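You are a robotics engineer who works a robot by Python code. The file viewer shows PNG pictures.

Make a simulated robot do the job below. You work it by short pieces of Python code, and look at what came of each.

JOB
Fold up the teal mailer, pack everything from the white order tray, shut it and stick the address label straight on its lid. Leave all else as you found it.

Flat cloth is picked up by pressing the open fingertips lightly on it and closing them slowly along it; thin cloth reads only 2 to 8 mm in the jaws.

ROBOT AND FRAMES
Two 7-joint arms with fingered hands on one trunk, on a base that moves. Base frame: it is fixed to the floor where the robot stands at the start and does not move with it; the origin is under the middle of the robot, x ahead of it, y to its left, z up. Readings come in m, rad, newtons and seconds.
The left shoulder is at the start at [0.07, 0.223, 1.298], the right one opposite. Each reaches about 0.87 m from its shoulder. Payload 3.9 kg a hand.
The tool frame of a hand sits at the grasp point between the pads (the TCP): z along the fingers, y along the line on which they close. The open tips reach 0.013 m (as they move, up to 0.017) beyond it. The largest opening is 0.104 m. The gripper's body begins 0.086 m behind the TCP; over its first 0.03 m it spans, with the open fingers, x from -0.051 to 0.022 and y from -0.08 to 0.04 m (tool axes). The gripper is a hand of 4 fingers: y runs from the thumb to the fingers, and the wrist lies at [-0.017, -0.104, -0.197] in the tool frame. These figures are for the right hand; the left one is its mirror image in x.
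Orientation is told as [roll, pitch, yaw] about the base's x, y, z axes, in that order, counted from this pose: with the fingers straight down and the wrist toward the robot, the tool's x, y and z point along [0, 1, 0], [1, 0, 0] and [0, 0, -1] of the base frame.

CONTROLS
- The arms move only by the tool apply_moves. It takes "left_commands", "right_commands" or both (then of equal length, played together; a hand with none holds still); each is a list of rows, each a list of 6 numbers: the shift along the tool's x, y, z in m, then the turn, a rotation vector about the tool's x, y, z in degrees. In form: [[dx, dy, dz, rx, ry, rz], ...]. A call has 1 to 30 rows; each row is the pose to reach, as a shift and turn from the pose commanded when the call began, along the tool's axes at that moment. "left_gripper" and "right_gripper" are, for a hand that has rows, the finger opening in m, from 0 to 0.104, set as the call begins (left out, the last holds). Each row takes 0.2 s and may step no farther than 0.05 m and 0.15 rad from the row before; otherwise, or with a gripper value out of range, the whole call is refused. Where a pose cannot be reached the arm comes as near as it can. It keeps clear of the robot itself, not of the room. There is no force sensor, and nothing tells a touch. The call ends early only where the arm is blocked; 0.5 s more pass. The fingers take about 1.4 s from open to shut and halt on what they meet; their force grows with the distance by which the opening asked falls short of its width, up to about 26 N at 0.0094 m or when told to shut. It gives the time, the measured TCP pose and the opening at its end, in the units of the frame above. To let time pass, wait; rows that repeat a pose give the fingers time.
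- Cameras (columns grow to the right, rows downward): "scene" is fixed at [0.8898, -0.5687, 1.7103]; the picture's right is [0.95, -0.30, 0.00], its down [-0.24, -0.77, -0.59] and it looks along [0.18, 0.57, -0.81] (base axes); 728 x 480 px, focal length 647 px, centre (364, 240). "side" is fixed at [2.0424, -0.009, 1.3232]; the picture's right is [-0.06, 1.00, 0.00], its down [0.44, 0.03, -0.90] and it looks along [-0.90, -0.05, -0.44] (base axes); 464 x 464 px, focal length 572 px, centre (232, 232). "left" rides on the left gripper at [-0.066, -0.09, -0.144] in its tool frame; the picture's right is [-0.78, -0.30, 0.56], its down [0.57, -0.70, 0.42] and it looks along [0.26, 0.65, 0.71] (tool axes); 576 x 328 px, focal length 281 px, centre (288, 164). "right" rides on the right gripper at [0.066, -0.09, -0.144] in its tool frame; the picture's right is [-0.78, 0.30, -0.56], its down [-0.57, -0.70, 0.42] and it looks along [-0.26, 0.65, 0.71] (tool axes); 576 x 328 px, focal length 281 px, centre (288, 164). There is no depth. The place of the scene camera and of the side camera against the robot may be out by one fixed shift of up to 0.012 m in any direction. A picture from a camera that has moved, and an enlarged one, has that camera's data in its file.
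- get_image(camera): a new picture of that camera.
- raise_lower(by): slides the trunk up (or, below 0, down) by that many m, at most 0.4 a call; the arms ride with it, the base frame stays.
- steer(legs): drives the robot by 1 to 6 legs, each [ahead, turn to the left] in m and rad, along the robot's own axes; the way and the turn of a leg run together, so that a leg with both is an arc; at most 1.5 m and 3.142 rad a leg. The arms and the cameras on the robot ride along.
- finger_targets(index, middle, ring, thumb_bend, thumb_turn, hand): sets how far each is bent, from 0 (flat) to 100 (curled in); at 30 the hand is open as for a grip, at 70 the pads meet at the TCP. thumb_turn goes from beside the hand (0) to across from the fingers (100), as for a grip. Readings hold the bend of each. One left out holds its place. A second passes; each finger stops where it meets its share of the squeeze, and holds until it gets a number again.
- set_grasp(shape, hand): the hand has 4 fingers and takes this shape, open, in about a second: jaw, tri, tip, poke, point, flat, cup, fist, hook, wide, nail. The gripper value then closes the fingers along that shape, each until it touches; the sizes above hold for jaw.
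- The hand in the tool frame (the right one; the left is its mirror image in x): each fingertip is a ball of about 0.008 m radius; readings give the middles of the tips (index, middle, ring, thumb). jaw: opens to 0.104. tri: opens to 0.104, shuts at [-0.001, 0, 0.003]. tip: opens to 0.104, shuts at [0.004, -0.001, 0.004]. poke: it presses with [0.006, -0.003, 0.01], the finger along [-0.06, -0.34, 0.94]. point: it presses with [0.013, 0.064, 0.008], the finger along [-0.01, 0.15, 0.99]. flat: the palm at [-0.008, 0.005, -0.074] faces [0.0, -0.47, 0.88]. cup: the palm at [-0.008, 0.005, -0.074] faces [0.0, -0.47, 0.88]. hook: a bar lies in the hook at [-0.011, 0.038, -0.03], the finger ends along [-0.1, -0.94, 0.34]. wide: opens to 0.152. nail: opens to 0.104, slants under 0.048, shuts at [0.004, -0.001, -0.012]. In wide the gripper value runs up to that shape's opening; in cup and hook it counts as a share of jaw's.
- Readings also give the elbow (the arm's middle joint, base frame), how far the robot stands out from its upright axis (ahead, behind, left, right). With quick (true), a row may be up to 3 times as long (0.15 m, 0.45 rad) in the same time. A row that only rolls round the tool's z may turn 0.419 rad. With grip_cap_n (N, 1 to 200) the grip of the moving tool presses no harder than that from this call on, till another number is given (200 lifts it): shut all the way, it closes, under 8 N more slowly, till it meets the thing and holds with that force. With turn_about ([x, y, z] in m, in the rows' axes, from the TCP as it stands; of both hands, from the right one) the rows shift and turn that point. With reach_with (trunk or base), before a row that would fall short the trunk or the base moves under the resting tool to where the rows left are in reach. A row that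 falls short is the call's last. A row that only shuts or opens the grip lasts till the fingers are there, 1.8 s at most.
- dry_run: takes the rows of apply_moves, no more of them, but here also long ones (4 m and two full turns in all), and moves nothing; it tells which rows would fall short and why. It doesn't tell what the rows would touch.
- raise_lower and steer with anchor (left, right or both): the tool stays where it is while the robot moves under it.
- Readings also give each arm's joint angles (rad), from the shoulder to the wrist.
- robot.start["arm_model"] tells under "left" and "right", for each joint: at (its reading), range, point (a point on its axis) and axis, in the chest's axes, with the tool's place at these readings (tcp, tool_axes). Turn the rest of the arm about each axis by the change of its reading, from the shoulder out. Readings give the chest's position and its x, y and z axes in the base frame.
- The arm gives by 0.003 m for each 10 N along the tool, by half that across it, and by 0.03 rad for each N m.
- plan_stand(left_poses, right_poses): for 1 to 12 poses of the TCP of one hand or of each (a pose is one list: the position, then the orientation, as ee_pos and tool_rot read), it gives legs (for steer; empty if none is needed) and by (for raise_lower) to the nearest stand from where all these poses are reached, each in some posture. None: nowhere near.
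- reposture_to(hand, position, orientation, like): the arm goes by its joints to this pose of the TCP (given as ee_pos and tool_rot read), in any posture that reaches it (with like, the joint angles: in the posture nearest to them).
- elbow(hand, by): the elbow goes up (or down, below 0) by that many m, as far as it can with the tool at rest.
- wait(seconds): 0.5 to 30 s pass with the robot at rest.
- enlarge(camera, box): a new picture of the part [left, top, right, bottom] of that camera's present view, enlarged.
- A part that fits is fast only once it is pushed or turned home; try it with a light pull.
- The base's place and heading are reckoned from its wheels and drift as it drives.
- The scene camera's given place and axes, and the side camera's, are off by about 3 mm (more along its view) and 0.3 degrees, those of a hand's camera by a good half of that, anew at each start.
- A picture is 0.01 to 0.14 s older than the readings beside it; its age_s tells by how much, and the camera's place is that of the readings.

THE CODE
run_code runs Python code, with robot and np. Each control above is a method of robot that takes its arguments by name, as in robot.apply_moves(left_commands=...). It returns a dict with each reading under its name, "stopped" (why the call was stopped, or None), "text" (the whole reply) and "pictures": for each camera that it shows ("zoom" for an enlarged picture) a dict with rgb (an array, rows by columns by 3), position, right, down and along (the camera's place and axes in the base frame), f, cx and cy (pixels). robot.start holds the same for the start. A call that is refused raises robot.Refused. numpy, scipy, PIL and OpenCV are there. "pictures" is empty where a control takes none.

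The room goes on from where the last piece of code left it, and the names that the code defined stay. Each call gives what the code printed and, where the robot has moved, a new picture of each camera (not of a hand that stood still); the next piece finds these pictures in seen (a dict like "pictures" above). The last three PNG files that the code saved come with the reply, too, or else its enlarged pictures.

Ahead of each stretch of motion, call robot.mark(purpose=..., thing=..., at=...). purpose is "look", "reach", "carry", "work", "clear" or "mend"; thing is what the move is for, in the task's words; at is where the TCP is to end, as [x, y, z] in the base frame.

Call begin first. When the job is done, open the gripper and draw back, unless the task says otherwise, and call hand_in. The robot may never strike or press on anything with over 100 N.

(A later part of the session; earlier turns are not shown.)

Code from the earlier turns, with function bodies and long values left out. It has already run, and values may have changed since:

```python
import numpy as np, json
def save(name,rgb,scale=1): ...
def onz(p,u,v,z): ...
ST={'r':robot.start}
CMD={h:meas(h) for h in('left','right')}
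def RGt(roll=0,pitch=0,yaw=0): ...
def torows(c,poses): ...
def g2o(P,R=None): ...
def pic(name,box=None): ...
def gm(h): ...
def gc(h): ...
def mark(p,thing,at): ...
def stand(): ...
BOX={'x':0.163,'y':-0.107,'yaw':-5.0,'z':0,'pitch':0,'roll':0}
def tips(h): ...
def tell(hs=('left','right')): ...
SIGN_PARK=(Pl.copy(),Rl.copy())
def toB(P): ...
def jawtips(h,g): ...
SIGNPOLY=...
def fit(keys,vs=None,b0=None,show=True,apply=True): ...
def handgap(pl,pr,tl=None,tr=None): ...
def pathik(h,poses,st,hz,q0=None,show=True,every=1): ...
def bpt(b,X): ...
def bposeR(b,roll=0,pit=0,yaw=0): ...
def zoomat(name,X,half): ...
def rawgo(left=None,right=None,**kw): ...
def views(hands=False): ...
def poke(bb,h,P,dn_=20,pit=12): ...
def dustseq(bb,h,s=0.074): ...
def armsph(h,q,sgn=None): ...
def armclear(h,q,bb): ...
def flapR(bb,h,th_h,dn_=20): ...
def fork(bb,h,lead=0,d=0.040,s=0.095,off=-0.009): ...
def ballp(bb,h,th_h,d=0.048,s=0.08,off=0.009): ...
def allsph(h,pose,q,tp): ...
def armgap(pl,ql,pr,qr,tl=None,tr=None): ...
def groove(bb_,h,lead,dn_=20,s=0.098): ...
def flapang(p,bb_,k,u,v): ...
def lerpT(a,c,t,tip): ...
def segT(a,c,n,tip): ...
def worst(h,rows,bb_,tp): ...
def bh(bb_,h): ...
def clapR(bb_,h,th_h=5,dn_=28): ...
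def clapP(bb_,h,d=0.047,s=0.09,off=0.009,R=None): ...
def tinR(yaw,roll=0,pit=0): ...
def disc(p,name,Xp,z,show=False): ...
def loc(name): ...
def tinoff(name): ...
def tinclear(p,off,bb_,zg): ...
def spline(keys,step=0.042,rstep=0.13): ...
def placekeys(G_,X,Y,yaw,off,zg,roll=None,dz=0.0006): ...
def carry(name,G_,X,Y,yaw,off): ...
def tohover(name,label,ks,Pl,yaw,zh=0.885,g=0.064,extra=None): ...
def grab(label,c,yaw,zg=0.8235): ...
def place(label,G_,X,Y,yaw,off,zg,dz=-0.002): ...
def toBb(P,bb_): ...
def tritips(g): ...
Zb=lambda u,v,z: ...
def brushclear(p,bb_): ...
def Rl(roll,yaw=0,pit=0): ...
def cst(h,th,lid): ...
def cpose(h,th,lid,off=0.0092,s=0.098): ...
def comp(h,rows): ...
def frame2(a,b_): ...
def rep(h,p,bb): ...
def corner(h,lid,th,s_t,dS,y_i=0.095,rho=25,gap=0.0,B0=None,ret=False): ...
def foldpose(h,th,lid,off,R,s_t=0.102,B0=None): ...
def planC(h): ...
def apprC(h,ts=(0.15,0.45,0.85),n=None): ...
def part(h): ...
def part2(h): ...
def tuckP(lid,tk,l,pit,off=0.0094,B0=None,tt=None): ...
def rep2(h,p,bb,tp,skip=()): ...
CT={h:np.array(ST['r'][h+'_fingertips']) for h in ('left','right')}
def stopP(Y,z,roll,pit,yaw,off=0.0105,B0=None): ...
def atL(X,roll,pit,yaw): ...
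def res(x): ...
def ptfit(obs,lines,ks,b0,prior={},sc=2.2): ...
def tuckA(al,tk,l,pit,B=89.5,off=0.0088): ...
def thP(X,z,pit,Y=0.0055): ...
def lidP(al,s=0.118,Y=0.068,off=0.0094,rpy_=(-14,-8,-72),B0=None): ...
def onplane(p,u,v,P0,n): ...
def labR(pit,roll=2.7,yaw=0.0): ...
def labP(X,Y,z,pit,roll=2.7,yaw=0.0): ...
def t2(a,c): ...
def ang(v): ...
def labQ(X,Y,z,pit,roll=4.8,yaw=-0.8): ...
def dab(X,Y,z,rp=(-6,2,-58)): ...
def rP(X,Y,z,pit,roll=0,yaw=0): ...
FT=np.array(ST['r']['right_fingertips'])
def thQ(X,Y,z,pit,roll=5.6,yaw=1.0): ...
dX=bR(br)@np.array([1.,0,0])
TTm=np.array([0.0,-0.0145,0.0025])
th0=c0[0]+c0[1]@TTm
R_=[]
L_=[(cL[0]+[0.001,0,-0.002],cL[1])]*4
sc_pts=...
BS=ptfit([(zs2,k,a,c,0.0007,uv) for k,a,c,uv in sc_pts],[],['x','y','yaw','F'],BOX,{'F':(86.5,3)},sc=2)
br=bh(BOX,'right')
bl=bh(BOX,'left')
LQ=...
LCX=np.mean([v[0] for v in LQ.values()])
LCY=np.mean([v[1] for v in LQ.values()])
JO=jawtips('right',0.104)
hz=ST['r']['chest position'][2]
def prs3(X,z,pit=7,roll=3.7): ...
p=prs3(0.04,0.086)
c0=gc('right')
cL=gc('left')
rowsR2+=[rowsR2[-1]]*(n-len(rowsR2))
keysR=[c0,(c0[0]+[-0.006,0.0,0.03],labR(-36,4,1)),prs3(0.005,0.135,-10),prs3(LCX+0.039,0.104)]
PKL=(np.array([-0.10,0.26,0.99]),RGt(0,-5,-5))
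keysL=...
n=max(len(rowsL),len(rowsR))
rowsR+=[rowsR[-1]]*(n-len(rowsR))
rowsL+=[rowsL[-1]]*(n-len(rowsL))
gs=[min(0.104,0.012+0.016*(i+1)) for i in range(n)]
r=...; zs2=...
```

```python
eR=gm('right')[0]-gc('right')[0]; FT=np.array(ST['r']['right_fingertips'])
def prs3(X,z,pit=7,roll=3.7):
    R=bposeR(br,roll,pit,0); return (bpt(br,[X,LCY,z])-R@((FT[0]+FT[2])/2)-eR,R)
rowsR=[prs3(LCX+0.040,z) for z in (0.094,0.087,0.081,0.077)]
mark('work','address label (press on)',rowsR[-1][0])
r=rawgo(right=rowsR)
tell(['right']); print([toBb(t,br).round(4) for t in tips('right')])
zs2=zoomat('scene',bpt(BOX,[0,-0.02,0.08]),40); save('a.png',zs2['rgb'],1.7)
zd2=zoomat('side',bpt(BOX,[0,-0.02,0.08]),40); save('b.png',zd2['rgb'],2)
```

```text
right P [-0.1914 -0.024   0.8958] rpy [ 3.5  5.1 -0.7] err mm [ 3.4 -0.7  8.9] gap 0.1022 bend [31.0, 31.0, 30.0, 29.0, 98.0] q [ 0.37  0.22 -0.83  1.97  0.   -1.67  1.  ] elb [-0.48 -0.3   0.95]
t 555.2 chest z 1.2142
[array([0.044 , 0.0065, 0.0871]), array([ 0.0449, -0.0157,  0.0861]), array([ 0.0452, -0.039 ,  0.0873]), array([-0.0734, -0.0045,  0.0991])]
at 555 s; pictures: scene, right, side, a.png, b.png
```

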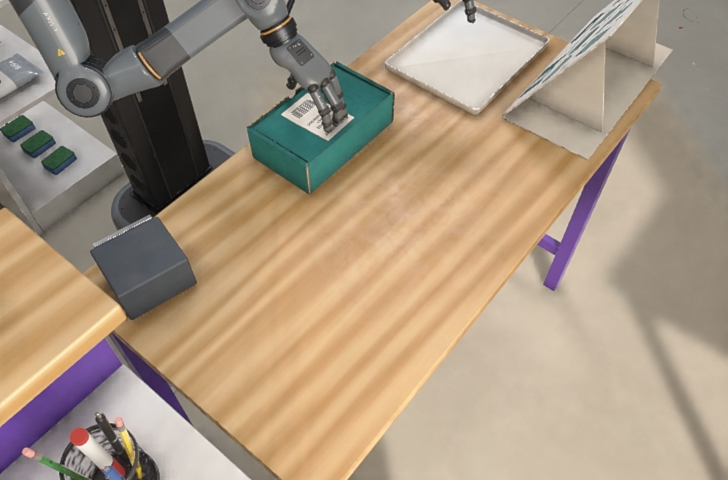

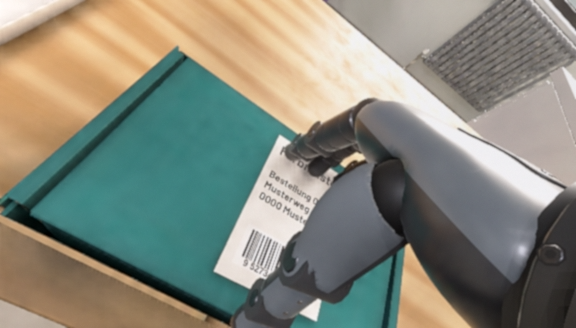

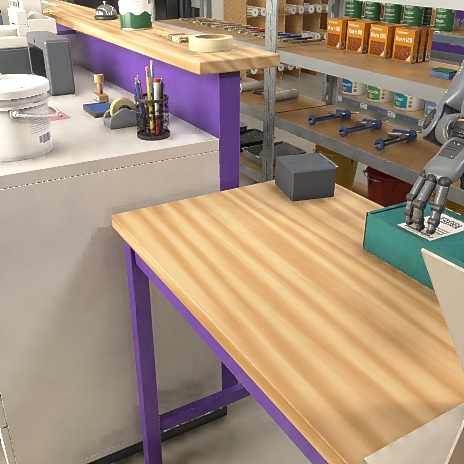

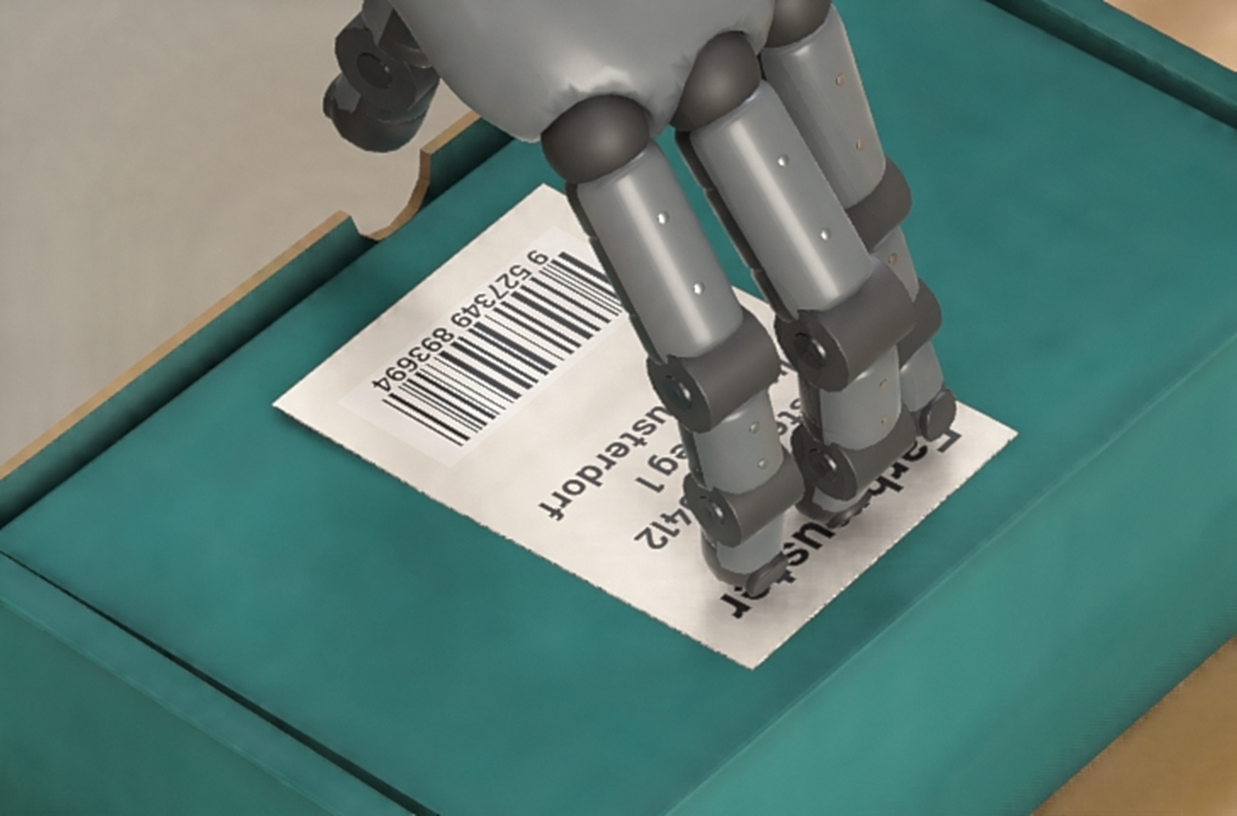

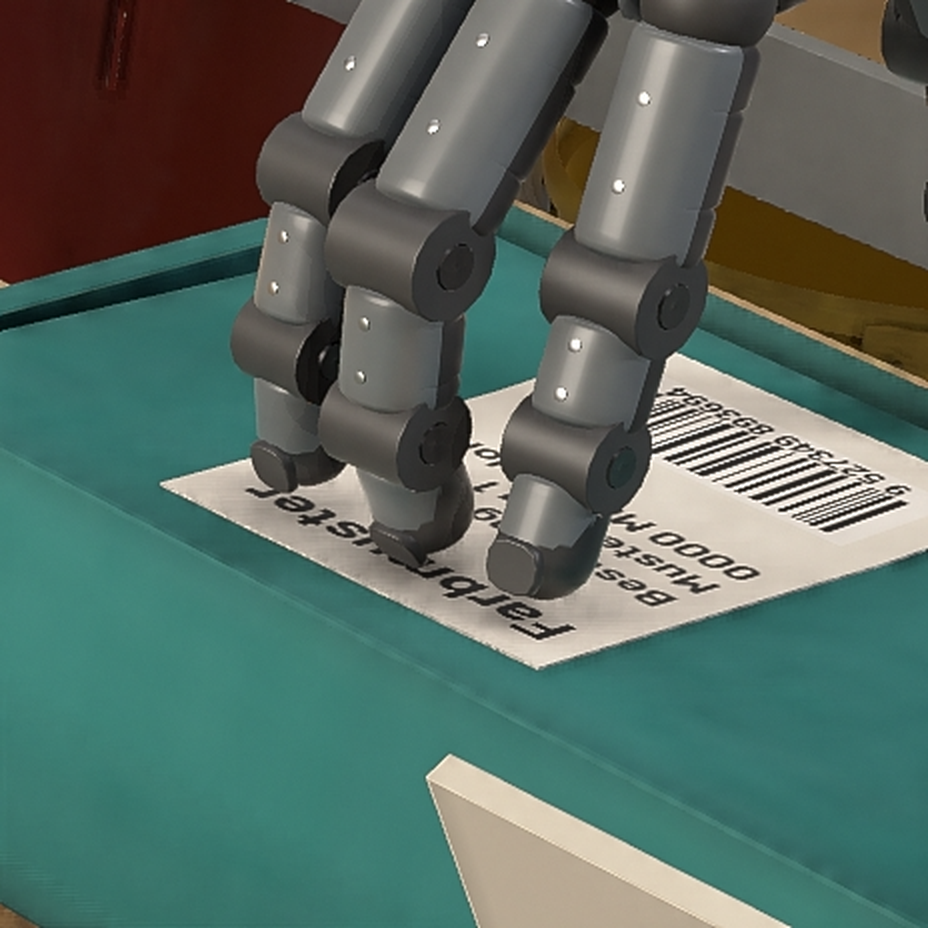

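```python
X0=LCX+0.040; X1=LCX; X2=LCX-0.040
rowsR=[prs3(X0,0.088),prs3(X0-0.006,0.097),prs3((X0+X1)/2,0.101),prs3(X1+0.002,0.094),prs3(X1,0.085),prs3(X1,0.079),prs3(X1,0.0755)]
r=rawgo(right=rowsR)
tell(['right']); print([toBb(t,br).round(4) for t in tips('right')])
zs2=zoomat('scene',bpt(BOX,[0,-0.02,0.08]),40); save('a.png',zs2['rgb'],1.7)
zd2=zoomat('side',bpt(BOX,[0,-0.02,0.08]),40); save('b.png',zd2['rgb'],2)
```

```text
right P [-0.2336 -0.0226  0.8942] rpy [ 3.6  5.1 -0.4] err mm [1.2 0.3 8.8] gap 0.102 bend [31.0, 31.0, 30.0, 29.0, 98.0] q [ 0.29  0.24 -0.89  2.08 -0.07 -1.71  1.03] elb [-0.51 -0.3   0.95]
t 557.0 chest z 1.2141
[array([0.0018, 0.0077, 0.0855]), array([ 0.0027, -0.0144,  0.0845]), array([ 0.0032, -0.0378,  0.0857]), array([-0.1156, -0.0038,  0.0975])]
at 557 s; pictures: scene, right, side, a.png, b.png
```

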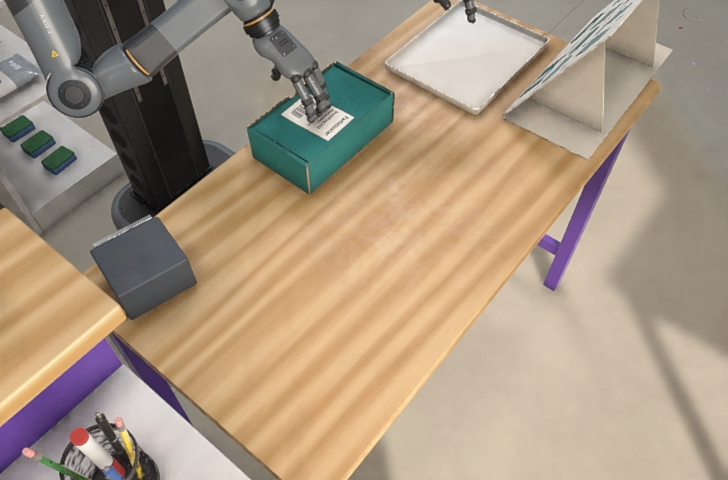

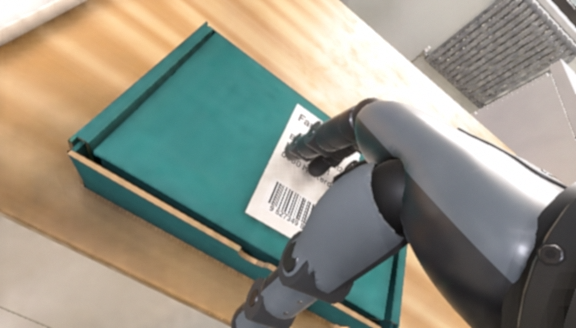

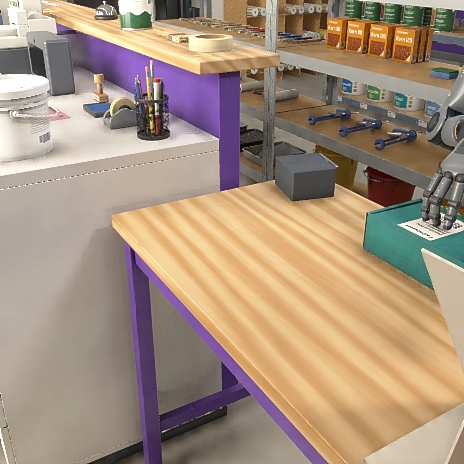

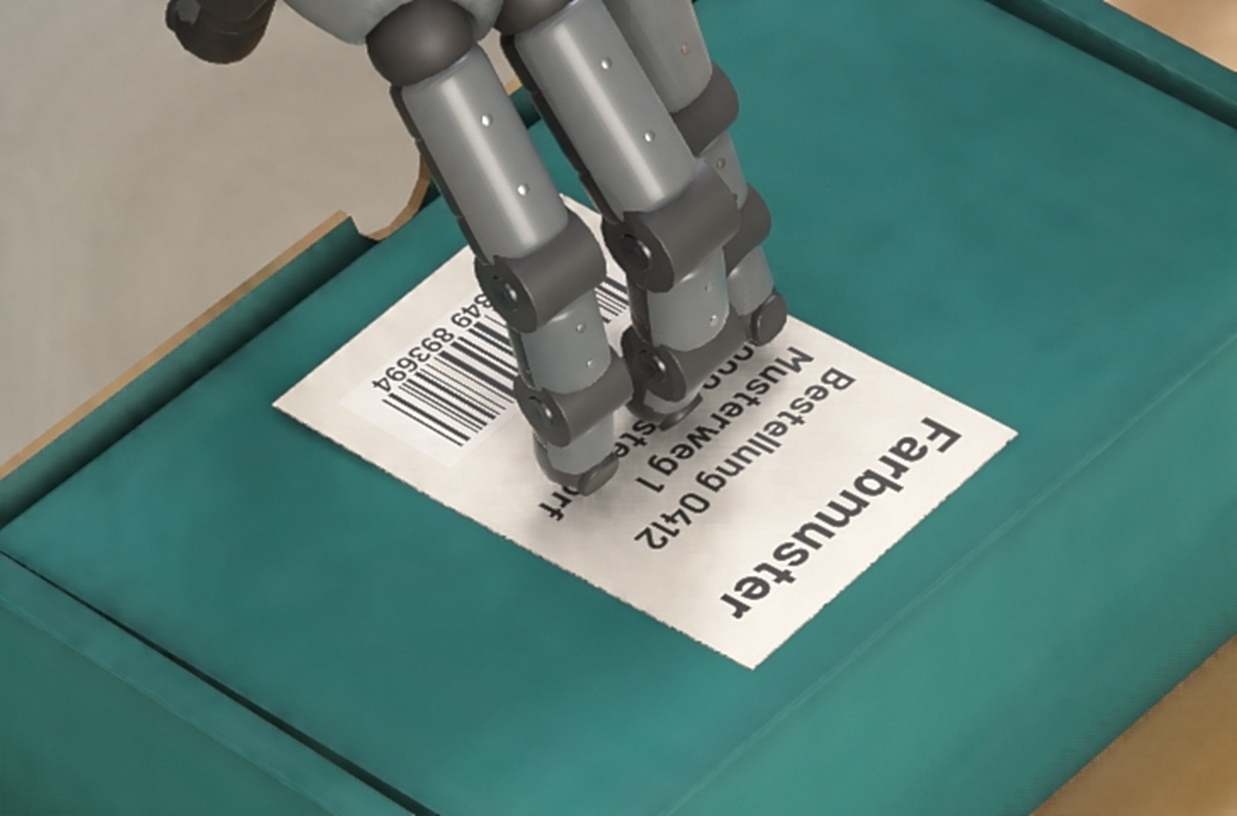

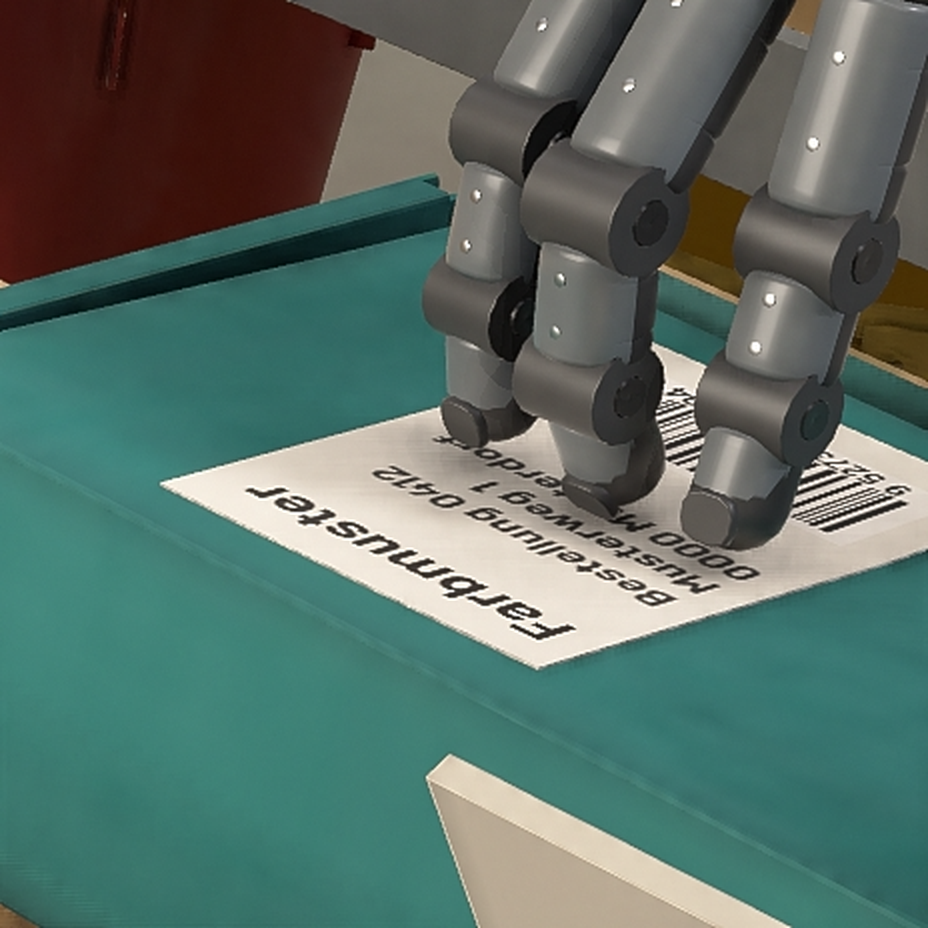

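```python
rowsR=[prs3(X1,0.087),prs3(X1-0.006,0.096),prs3((X1+X2)/2,0.100),prs3(X2+0.002,0.093),prs3(X2,0.084),prs3(X2,0.0775),prs3(X2,0.0735)]
r=rawgo(right=rowsR)
tell(['right']); print([toBb(t,br).round(4) for t in tips('right')])
zs2=zoomat('scene',bpt(BOX,[0,-0.02,0.08]),40); save('a.png',zs2['rgb'],1.7)
zd2=zoomat('side',bpt(BOX,[0,-0.02,0.08]),40); save('b.png',zd2['rgb'],2); save('c.png',pic('right',[220,80,400,230])['rgb'],2)
```

```text
right P [-0.2726 -0.0211  0.8931] rpy [ 3.7  4.8 -0.7] err mm [2.2 1.4 9.7] gap 0.102 bend [31.0, 31.0, 30.0, 29.0, 98.0] q [ 0.22  0.28 -0.98  2.18 -0.14 -1.74  1.08] elb [-0.53 -0.31  0.94]
t 558.8 chest z 1.2142
[array([-0.0371,  0.0086,  0.0848]), array([-0.0363, -0.0136,  0.0837]), array([-0.0359, -0.0369,  0.0849]), array([-0.1546, -0.0025,  0.0961])]
at 559 s; pictures: scene, right, side, a.png, b.png, c.png
```

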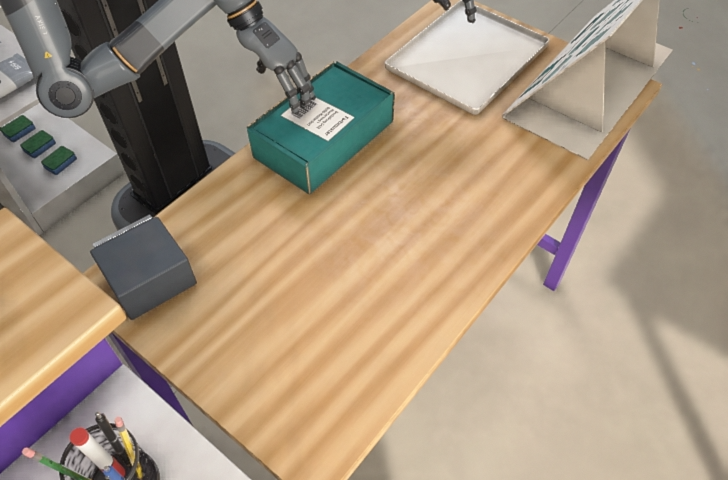

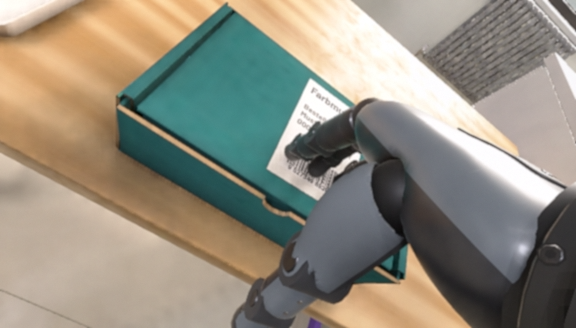

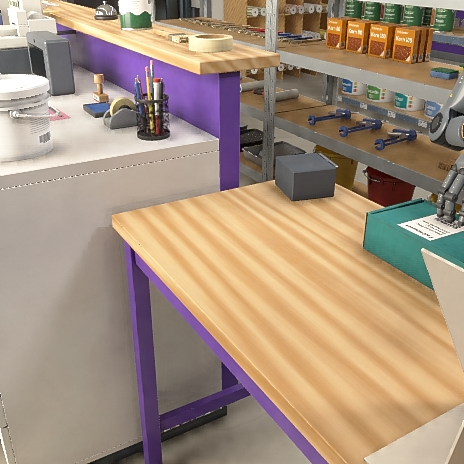

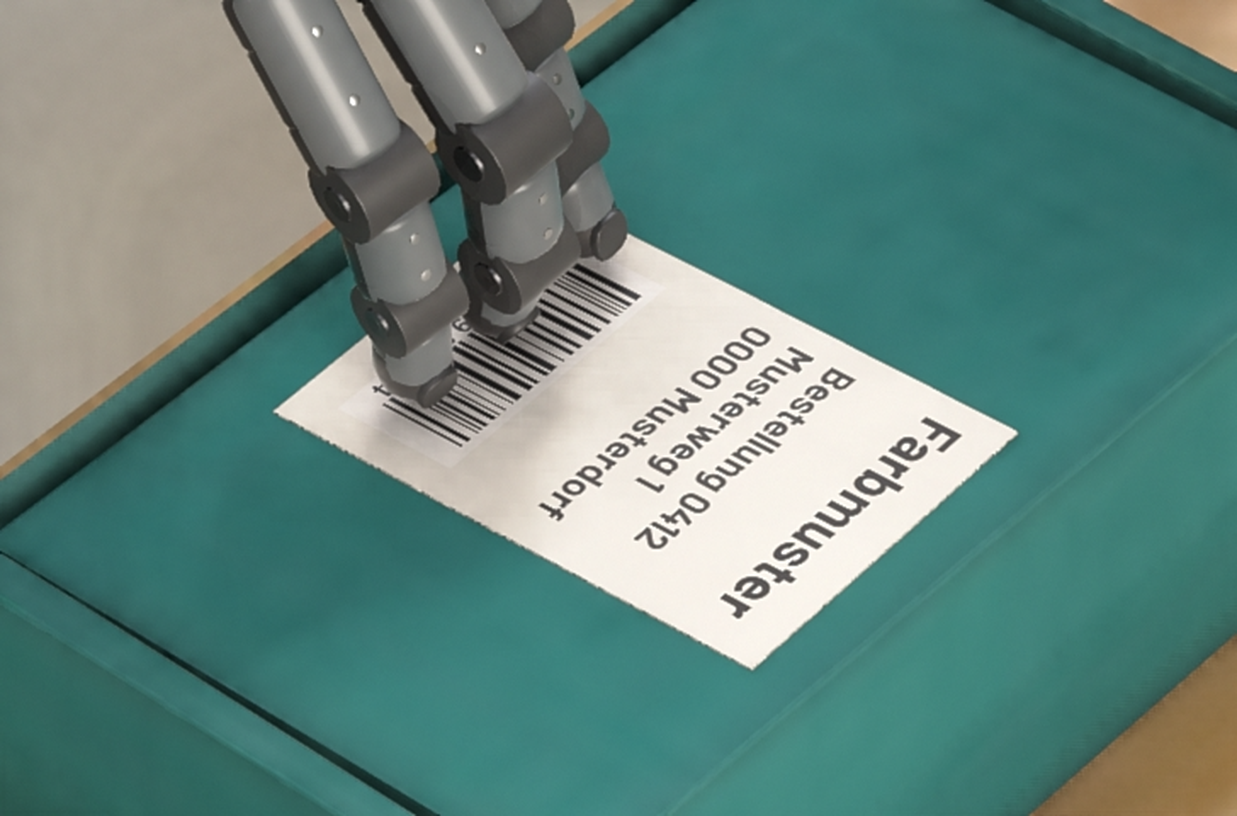

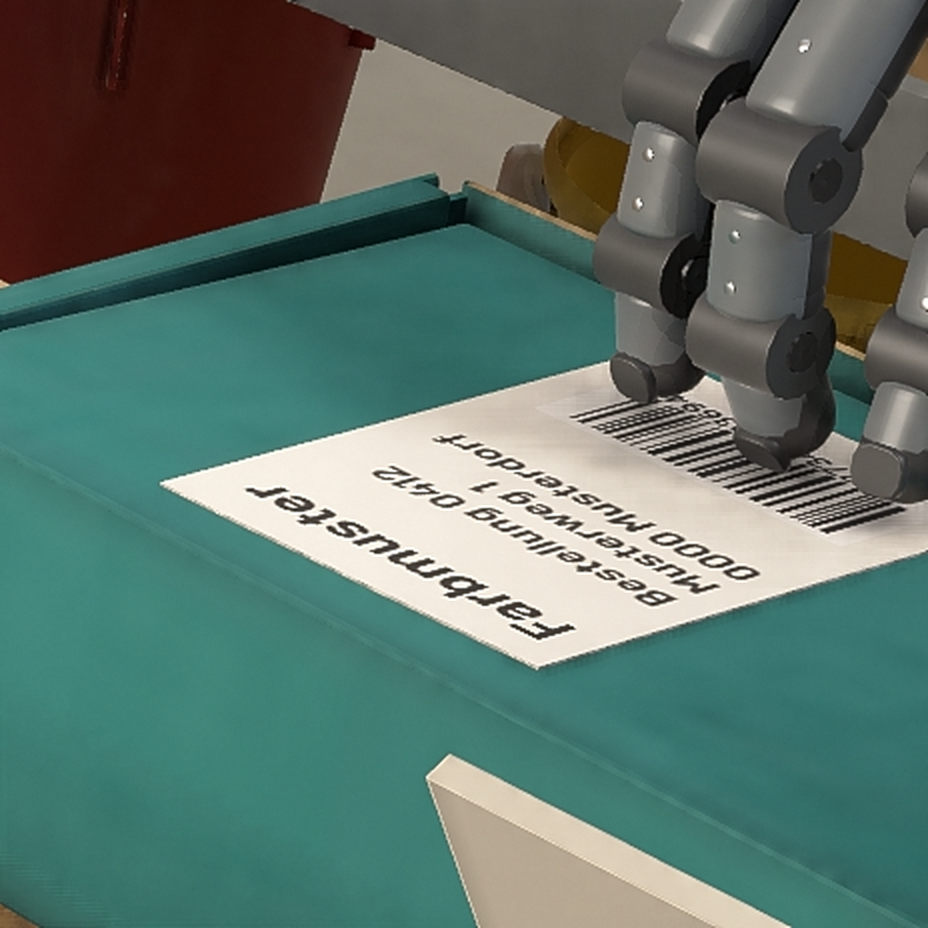

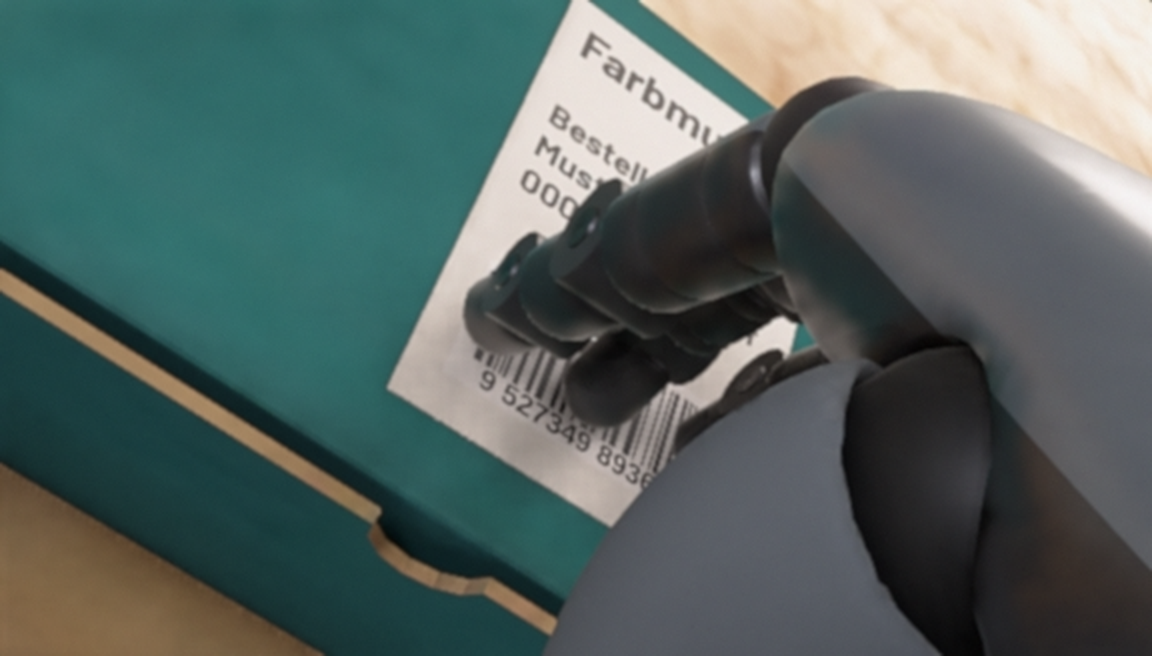

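```python
hz=ST['r']['chest position'][2]; c0=gc('right')
def fP(X,Y,z,pit,roll=0):
    R=bposeR(br,roll,pit,0); return (bpt(br,[X,Y,z])-R@((FT[0]+FT[2])/2),R)
keys=[c0,(c0[0]+[0,0,0.018],c0[1]),fP(-0.070,-0.010,0.106,1,2),fP(-0.101,-0.003,0.088,-7,1),fP(-0.101,0,0.052,-12)]
rowsR=spline(keys,step=0.025)
push=[fP(X,0,0.052,-12) for X in np.r_[-0.093,-0.083,np.linspace(-0.066,0.17,9),0.190,0.202]]
print(len(rowsR),worst('right',rowsR,dict(br,lid=92),FT)); print([toBb(push[0][0]+push[0][1]@t,br).round(3) for t in FT])
o=pathik('right',rowsR+push,stand(),hz,every=4)
print([armgap(gm('left'),ST['r']['left_joint angles'],p,x[0],CT['left'],FT)[0] for p,x in list(zip(rowsR+push,o))[::4]])
r=robot.dry_run(right_commands=torows(CMD['right'],[g2o(*w) for w in rowsR+push])); print(r['text'][:200])
if 'every row' in r['text']:
    mark('reach','mailer (to slide it back)',rowsR[-1][0])
    r=rawgo(right=rowsR); tell(['right'])
    zs2=zoomat('scene',bpt(BOX,[0,-0.02,0.08]),40); save('a.png',zs2['rgb'],1.7)
    zd2=zoomat('side',bpt(BOX,[0,-0.02,0.08]),40); save('b.png',zd2['rgb'],2); save('c.png',pic('right',[160,0,440,200])['rgb'],2)
```

```text
6 [(0.008, 'lid'), (0.02, 'F'), (0.017, 'F'), (0.017, 'F'), (0.015, 'F'), (0.011, 'F')]
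[array([-0.093,  0.023,  0.05 ]), array([-0.091,  0.001,  0.049]), array([-0.093, -0.023,  0.054]), array([-0.209,  0.011,  0.028])]
r 0 [-0.276 -0.022  0.903] e 0.0000 q [ 0.22  0.24 -0.96  2.2  -0.13 -1.8   1.04] mg 0.21(6) elb [-0.53 -0.3   0.94] wr [-0.36 -0.05  1.11]
r 4 [-0.337 -0.008  0.867] e 0.0000 q [ 0.02  0.33 -1.27  2.18 -0.66 -1.6   1.2 ] mg 0.34(4) elb [-0.6  -0.33  0.93] wr [-0.47 -0.02  1.04]
r 8 [-0.301 -0.007  0.842] e 0.0000 q [-0.    0.3  -1.19  2.05 -0.69 -1.46  1.19] mg 0.46(4) elb [-0.6  -0.32  0.93] wr [-0.44 -0.02  1.01]
r 12 [-0.183 -0.008  0.842] e 0.0000 q [ 0.21  0.2  -0.97  1.82 -0.47 -1.35  1.1 ] mg 0.60(2) elb [-0.53 -0.29  0.94] wr [-0.33 -0.02  1.01]
r 16 [-0.065 -0.009  0.842] e 0.0000 q [ 0.49  0.16 -0.86  1.48 -0.26 -1.2   1.09] mg 0.56(2) elb [-0.45 -0.27  0.97] wr [-0.21 -0.02  1.01]
r 18 [-0.033 -0.009  0.842] e 0.0000 q [ 0.59  0.15 -0.85  1.36 -0.2  -1.14  1.1 ] mg 0.55(2) elb [-0.43 -0.26  0.98] wr [-0.18 -0.02  1.01]
[0.182, 0.232, 0.229, 0.192, 0.179]
every row is in reach
right fingertips at the last pose, as now bent (base frame): [[1.26, 0.174, 0.852], [1.242, 0.159, 0.852], [1.223, 0.144, 0.855], [1.181, 0.259, 0.829]]
right P [-0.3357 -0.0051  0.8433] rpy [ -0.3 -11.9  -0.1] err mm [0.7 1.3 0.9] gap 0.1029 bend [31.0, 30.0, 30.0, 29.0, 98.0] q [ 0.15  0.41 -1.37  2.12 -0.62 -1.61  1.38] elb [-0.56 -0.35  0.94]
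t 560.9 chest z 1.2148
at 561 s; pictures: scene, right, side, a.png, b.png, c.png
```

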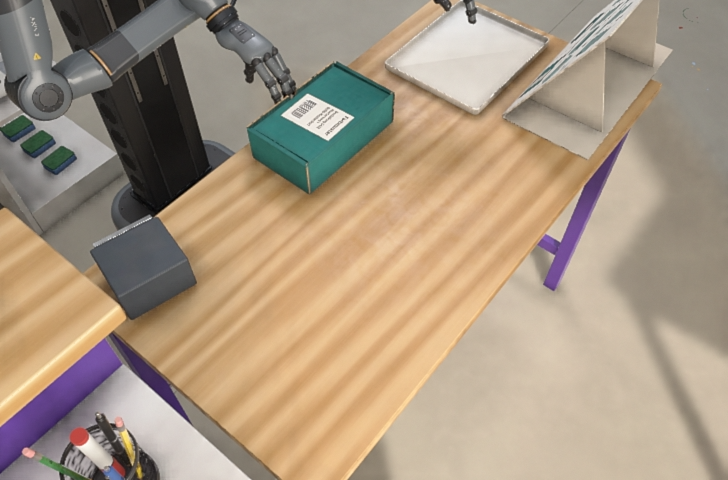

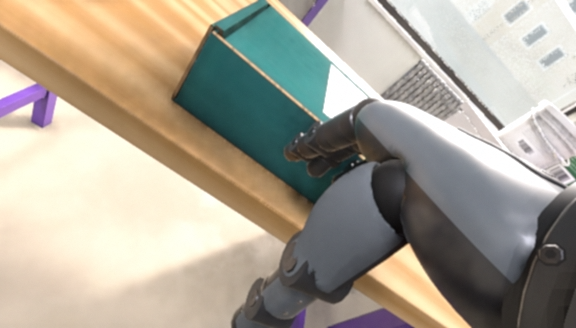

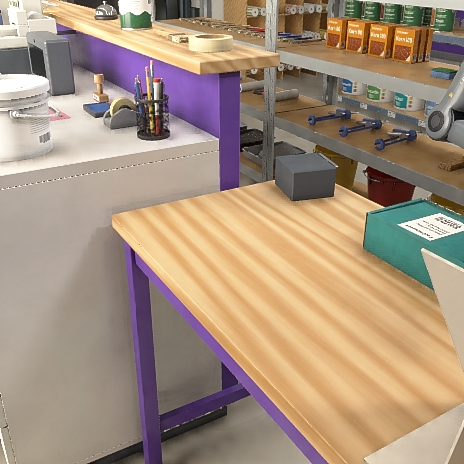

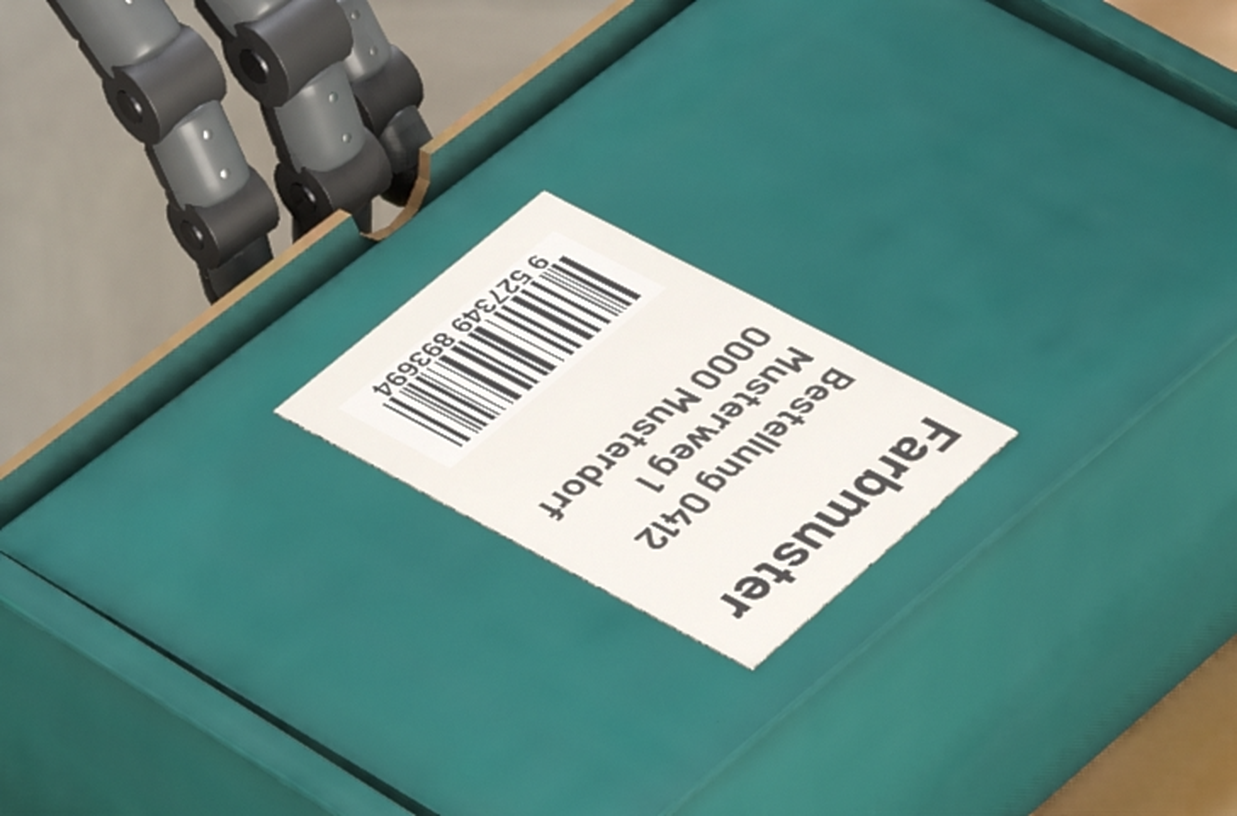

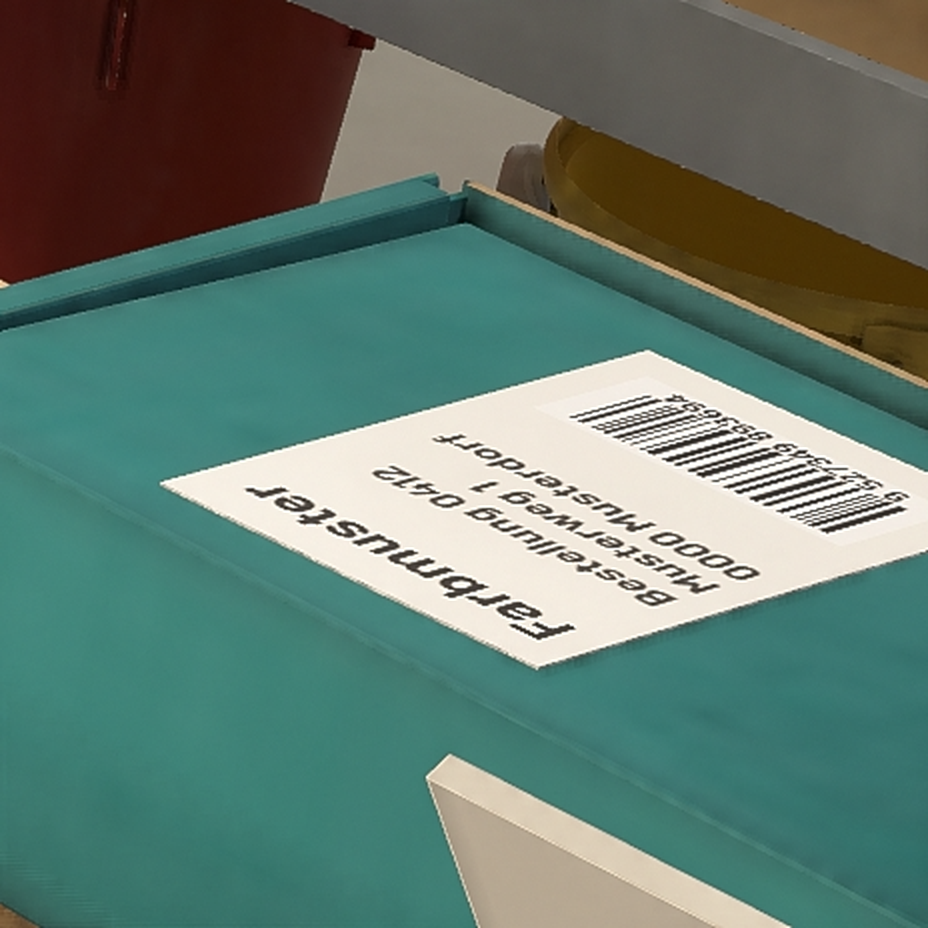

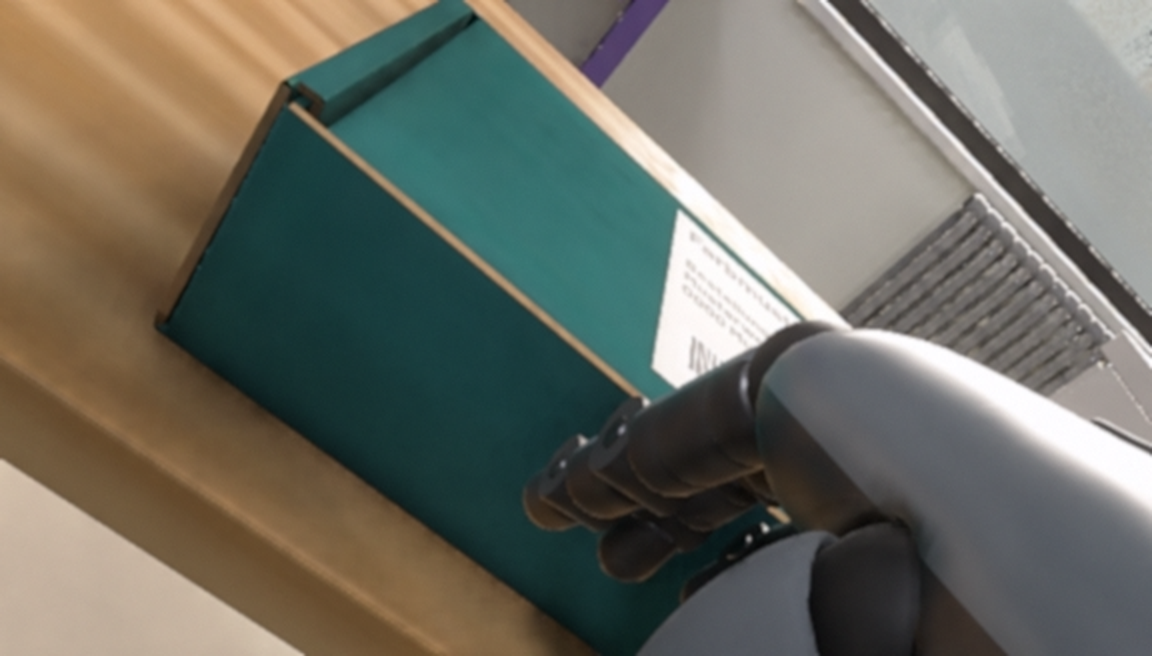

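```python
import inspect
print(tell())
print(stand())
print(BOX)
for p,R in push:
    print(np.round(p,4))
```

```text
left P [-0.0961  0.2604  0.9885] rpy [-0.5 -5.2 -5.2] err mm [ 3.9  0.4 -1.5] gap 0.0407 bend [30.0, 100.0, 100.0, 81.0, 88.0] q [ 1.08  1.64 -1.38  2.14  0.85 -0.68  1.1 ] elb [-0.51  0.45  1.27]
right P [-0.3357 -0.0051  0.8433] rpy [ -0.3 -11.9  -0.1] err mm [0.7 1.3 0.9] gap 0.1029 bend [31.0, 30.0, 30.0, 29.0, 98.0] q [ 0.15  0.41 -1.37  2.12 -0.62 -1.61  1.38] elb [-0.56 -0.35  0.94]
t 560.9 chest z 1.2148
None
(np.float64(-0.6809924124861224), np.float64(-0.036321760746029566), np.float64(0.25423362886863354))
{'x': np.float64(-0.17450982560533054), 'y': np.float64(-0.01940932516893708), 'yaw': np.float64(-0.555943098205732), 'z': 0, 'pitch': 0, 'roll': 0, 'F': 87, 'B': 90, 'lid': 90, 'tuck': 89, 'eFL': 90, 'eBL': 90, 'oL': 90, 'sL': 90, 'iL': 90, 'dL': 89, 'eFR': 90, 'eBR': 90, 'oR': 90, 'sR': 90, 'iR': 90, 'dR': 89}
[-0.3284 -0.0064  0.8424]
[-0.3184 -0.0065  0.8424]
[-0.3014 -0.0067  0.8424]
[-0.2719 -0.007   0.8424]
[-0.2424 -0.0073  0.8424]
[-0.2129 -0.0076  0.8424]
[-0.1834 -0.0079  0.8424]
[-0.1539 -0.0081  0.8424]
[-0.1244 -0.0084  0.8424]
[-0.0949 -0.0087  0.8424]
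[-0.0654 -0.009   0.8424]
[-0.0454 -0.0092  0.8424]
[-0.0334 -0.0093  0.8424]
at 561 s; pictures: none, as the robot has not moved
```

```python
d=robot.dry_run(right_commands=torows(CMD['right'],[g2o(*w) for w in push]))
print(d['text'][-400:])
mark('work','teal mailer (slide it back, clear of the sign\'s place)',push[-1][0])
r=rawgo(right=push)
tell()
v=views()
```

```text
every row is in reach
right fingertips at the last pose, as now bent (base frame): [[1.26, 0.174, 0.852], [1.242, 0.158, 0.851], [1.223, 0.145, 0.855], [1.181, 0.259, 0.829]]
left P [-0.0961  0.2604  0.9883] rpy [-0.5 -5.2 -5.2] err mm [ 3.9  0.4 -1.7] gap 0.0407 bend [30.0, 100.0, 100.0, 81.0, 88.0] q [ 1.08  1.64 -1.38  2.14  0.85 -0.68  1.1 ] elb [-0.51  0.45  1.27]
right P [-0.0317 -0.0104  0.8423] rpy [ -0.3 -11.9  -0.1] err mm [ 1.7 -1.1 -0.1] gap 0.1029 bend [31.0, 30.0, 30.0, 29.0, 98.0] q [ 0.66  0.25 -0.97  1.38 -0.1  -1.16  1.21] elb [-0.41 -0.28  1.  ]
t 564.0 chest z 1.2148
at 564 s; pictures: scene, right, side, 1440_zoom.png, 1441_zoom.png
```

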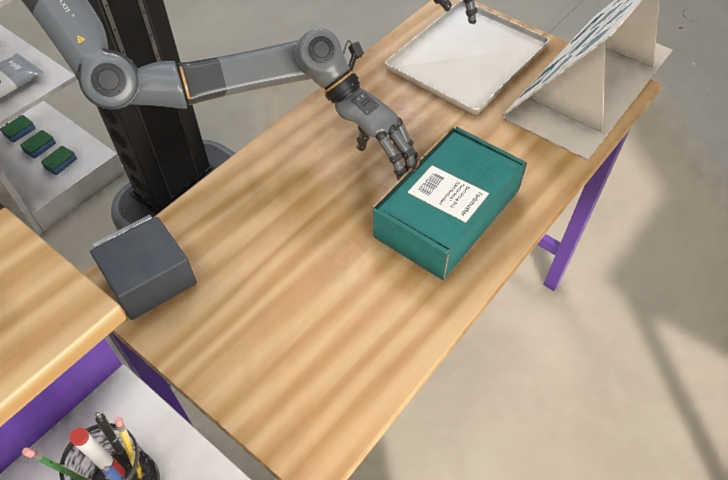

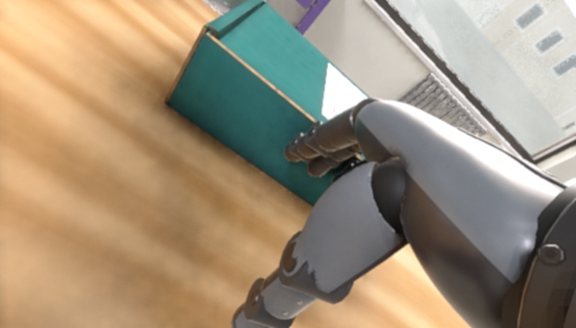

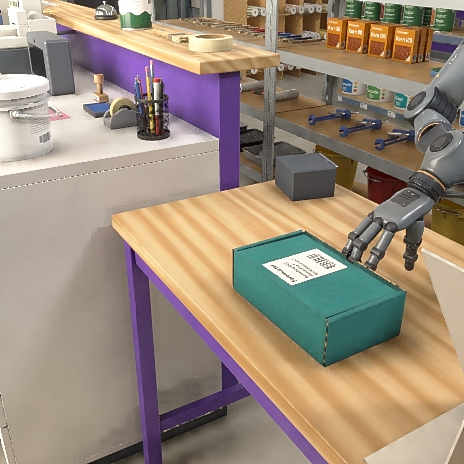

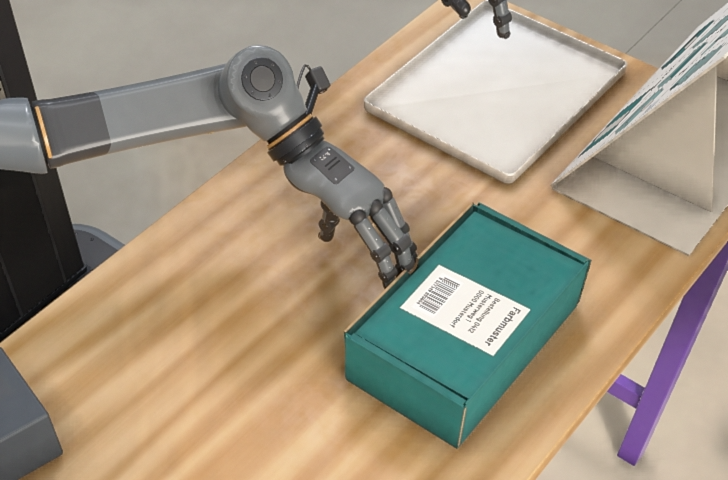

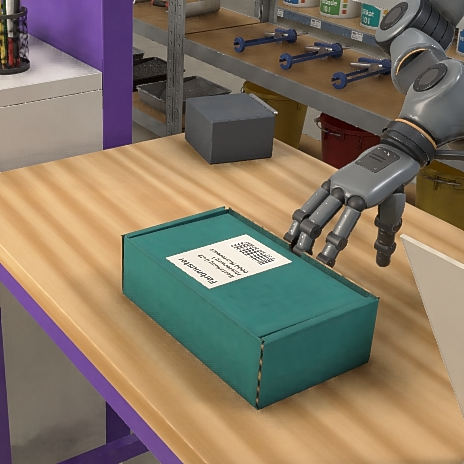

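```python
b0=dict(BOX); b0['x']=0.12; b0['y']=-0.015; b0['yaw']=10
b=fit(['x','y','yaw'],v,b0=b0,show=False)
b=fit(['x','y','yaw','F','lid'],v)
print(SIGN_PARK, SIGNPOLY)
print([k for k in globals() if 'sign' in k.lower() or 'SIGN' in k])
z=pic('scene',[470,0,728,170]); save('c.png',z['rgb'],1.5)
```

```text
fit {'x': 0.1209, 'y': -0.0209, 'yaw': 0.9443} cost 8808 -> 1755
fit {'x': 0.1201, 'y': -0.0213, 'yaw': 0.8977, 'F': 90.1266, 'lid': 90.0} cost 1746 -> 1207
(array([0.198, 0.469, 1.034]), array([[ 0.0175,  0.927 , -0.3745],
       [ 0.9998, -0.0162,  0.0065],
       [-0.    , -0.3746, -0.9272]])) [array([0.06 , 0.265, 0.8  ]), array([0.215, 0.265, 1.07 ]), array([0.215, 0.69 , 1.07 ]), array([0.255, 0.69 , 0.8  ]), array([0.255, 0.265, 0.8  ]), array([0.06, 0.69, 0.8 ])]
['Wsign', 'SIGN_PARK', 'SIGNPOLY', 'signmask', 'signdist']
at 564 s; pictures: a.png, b.png, c.png
```

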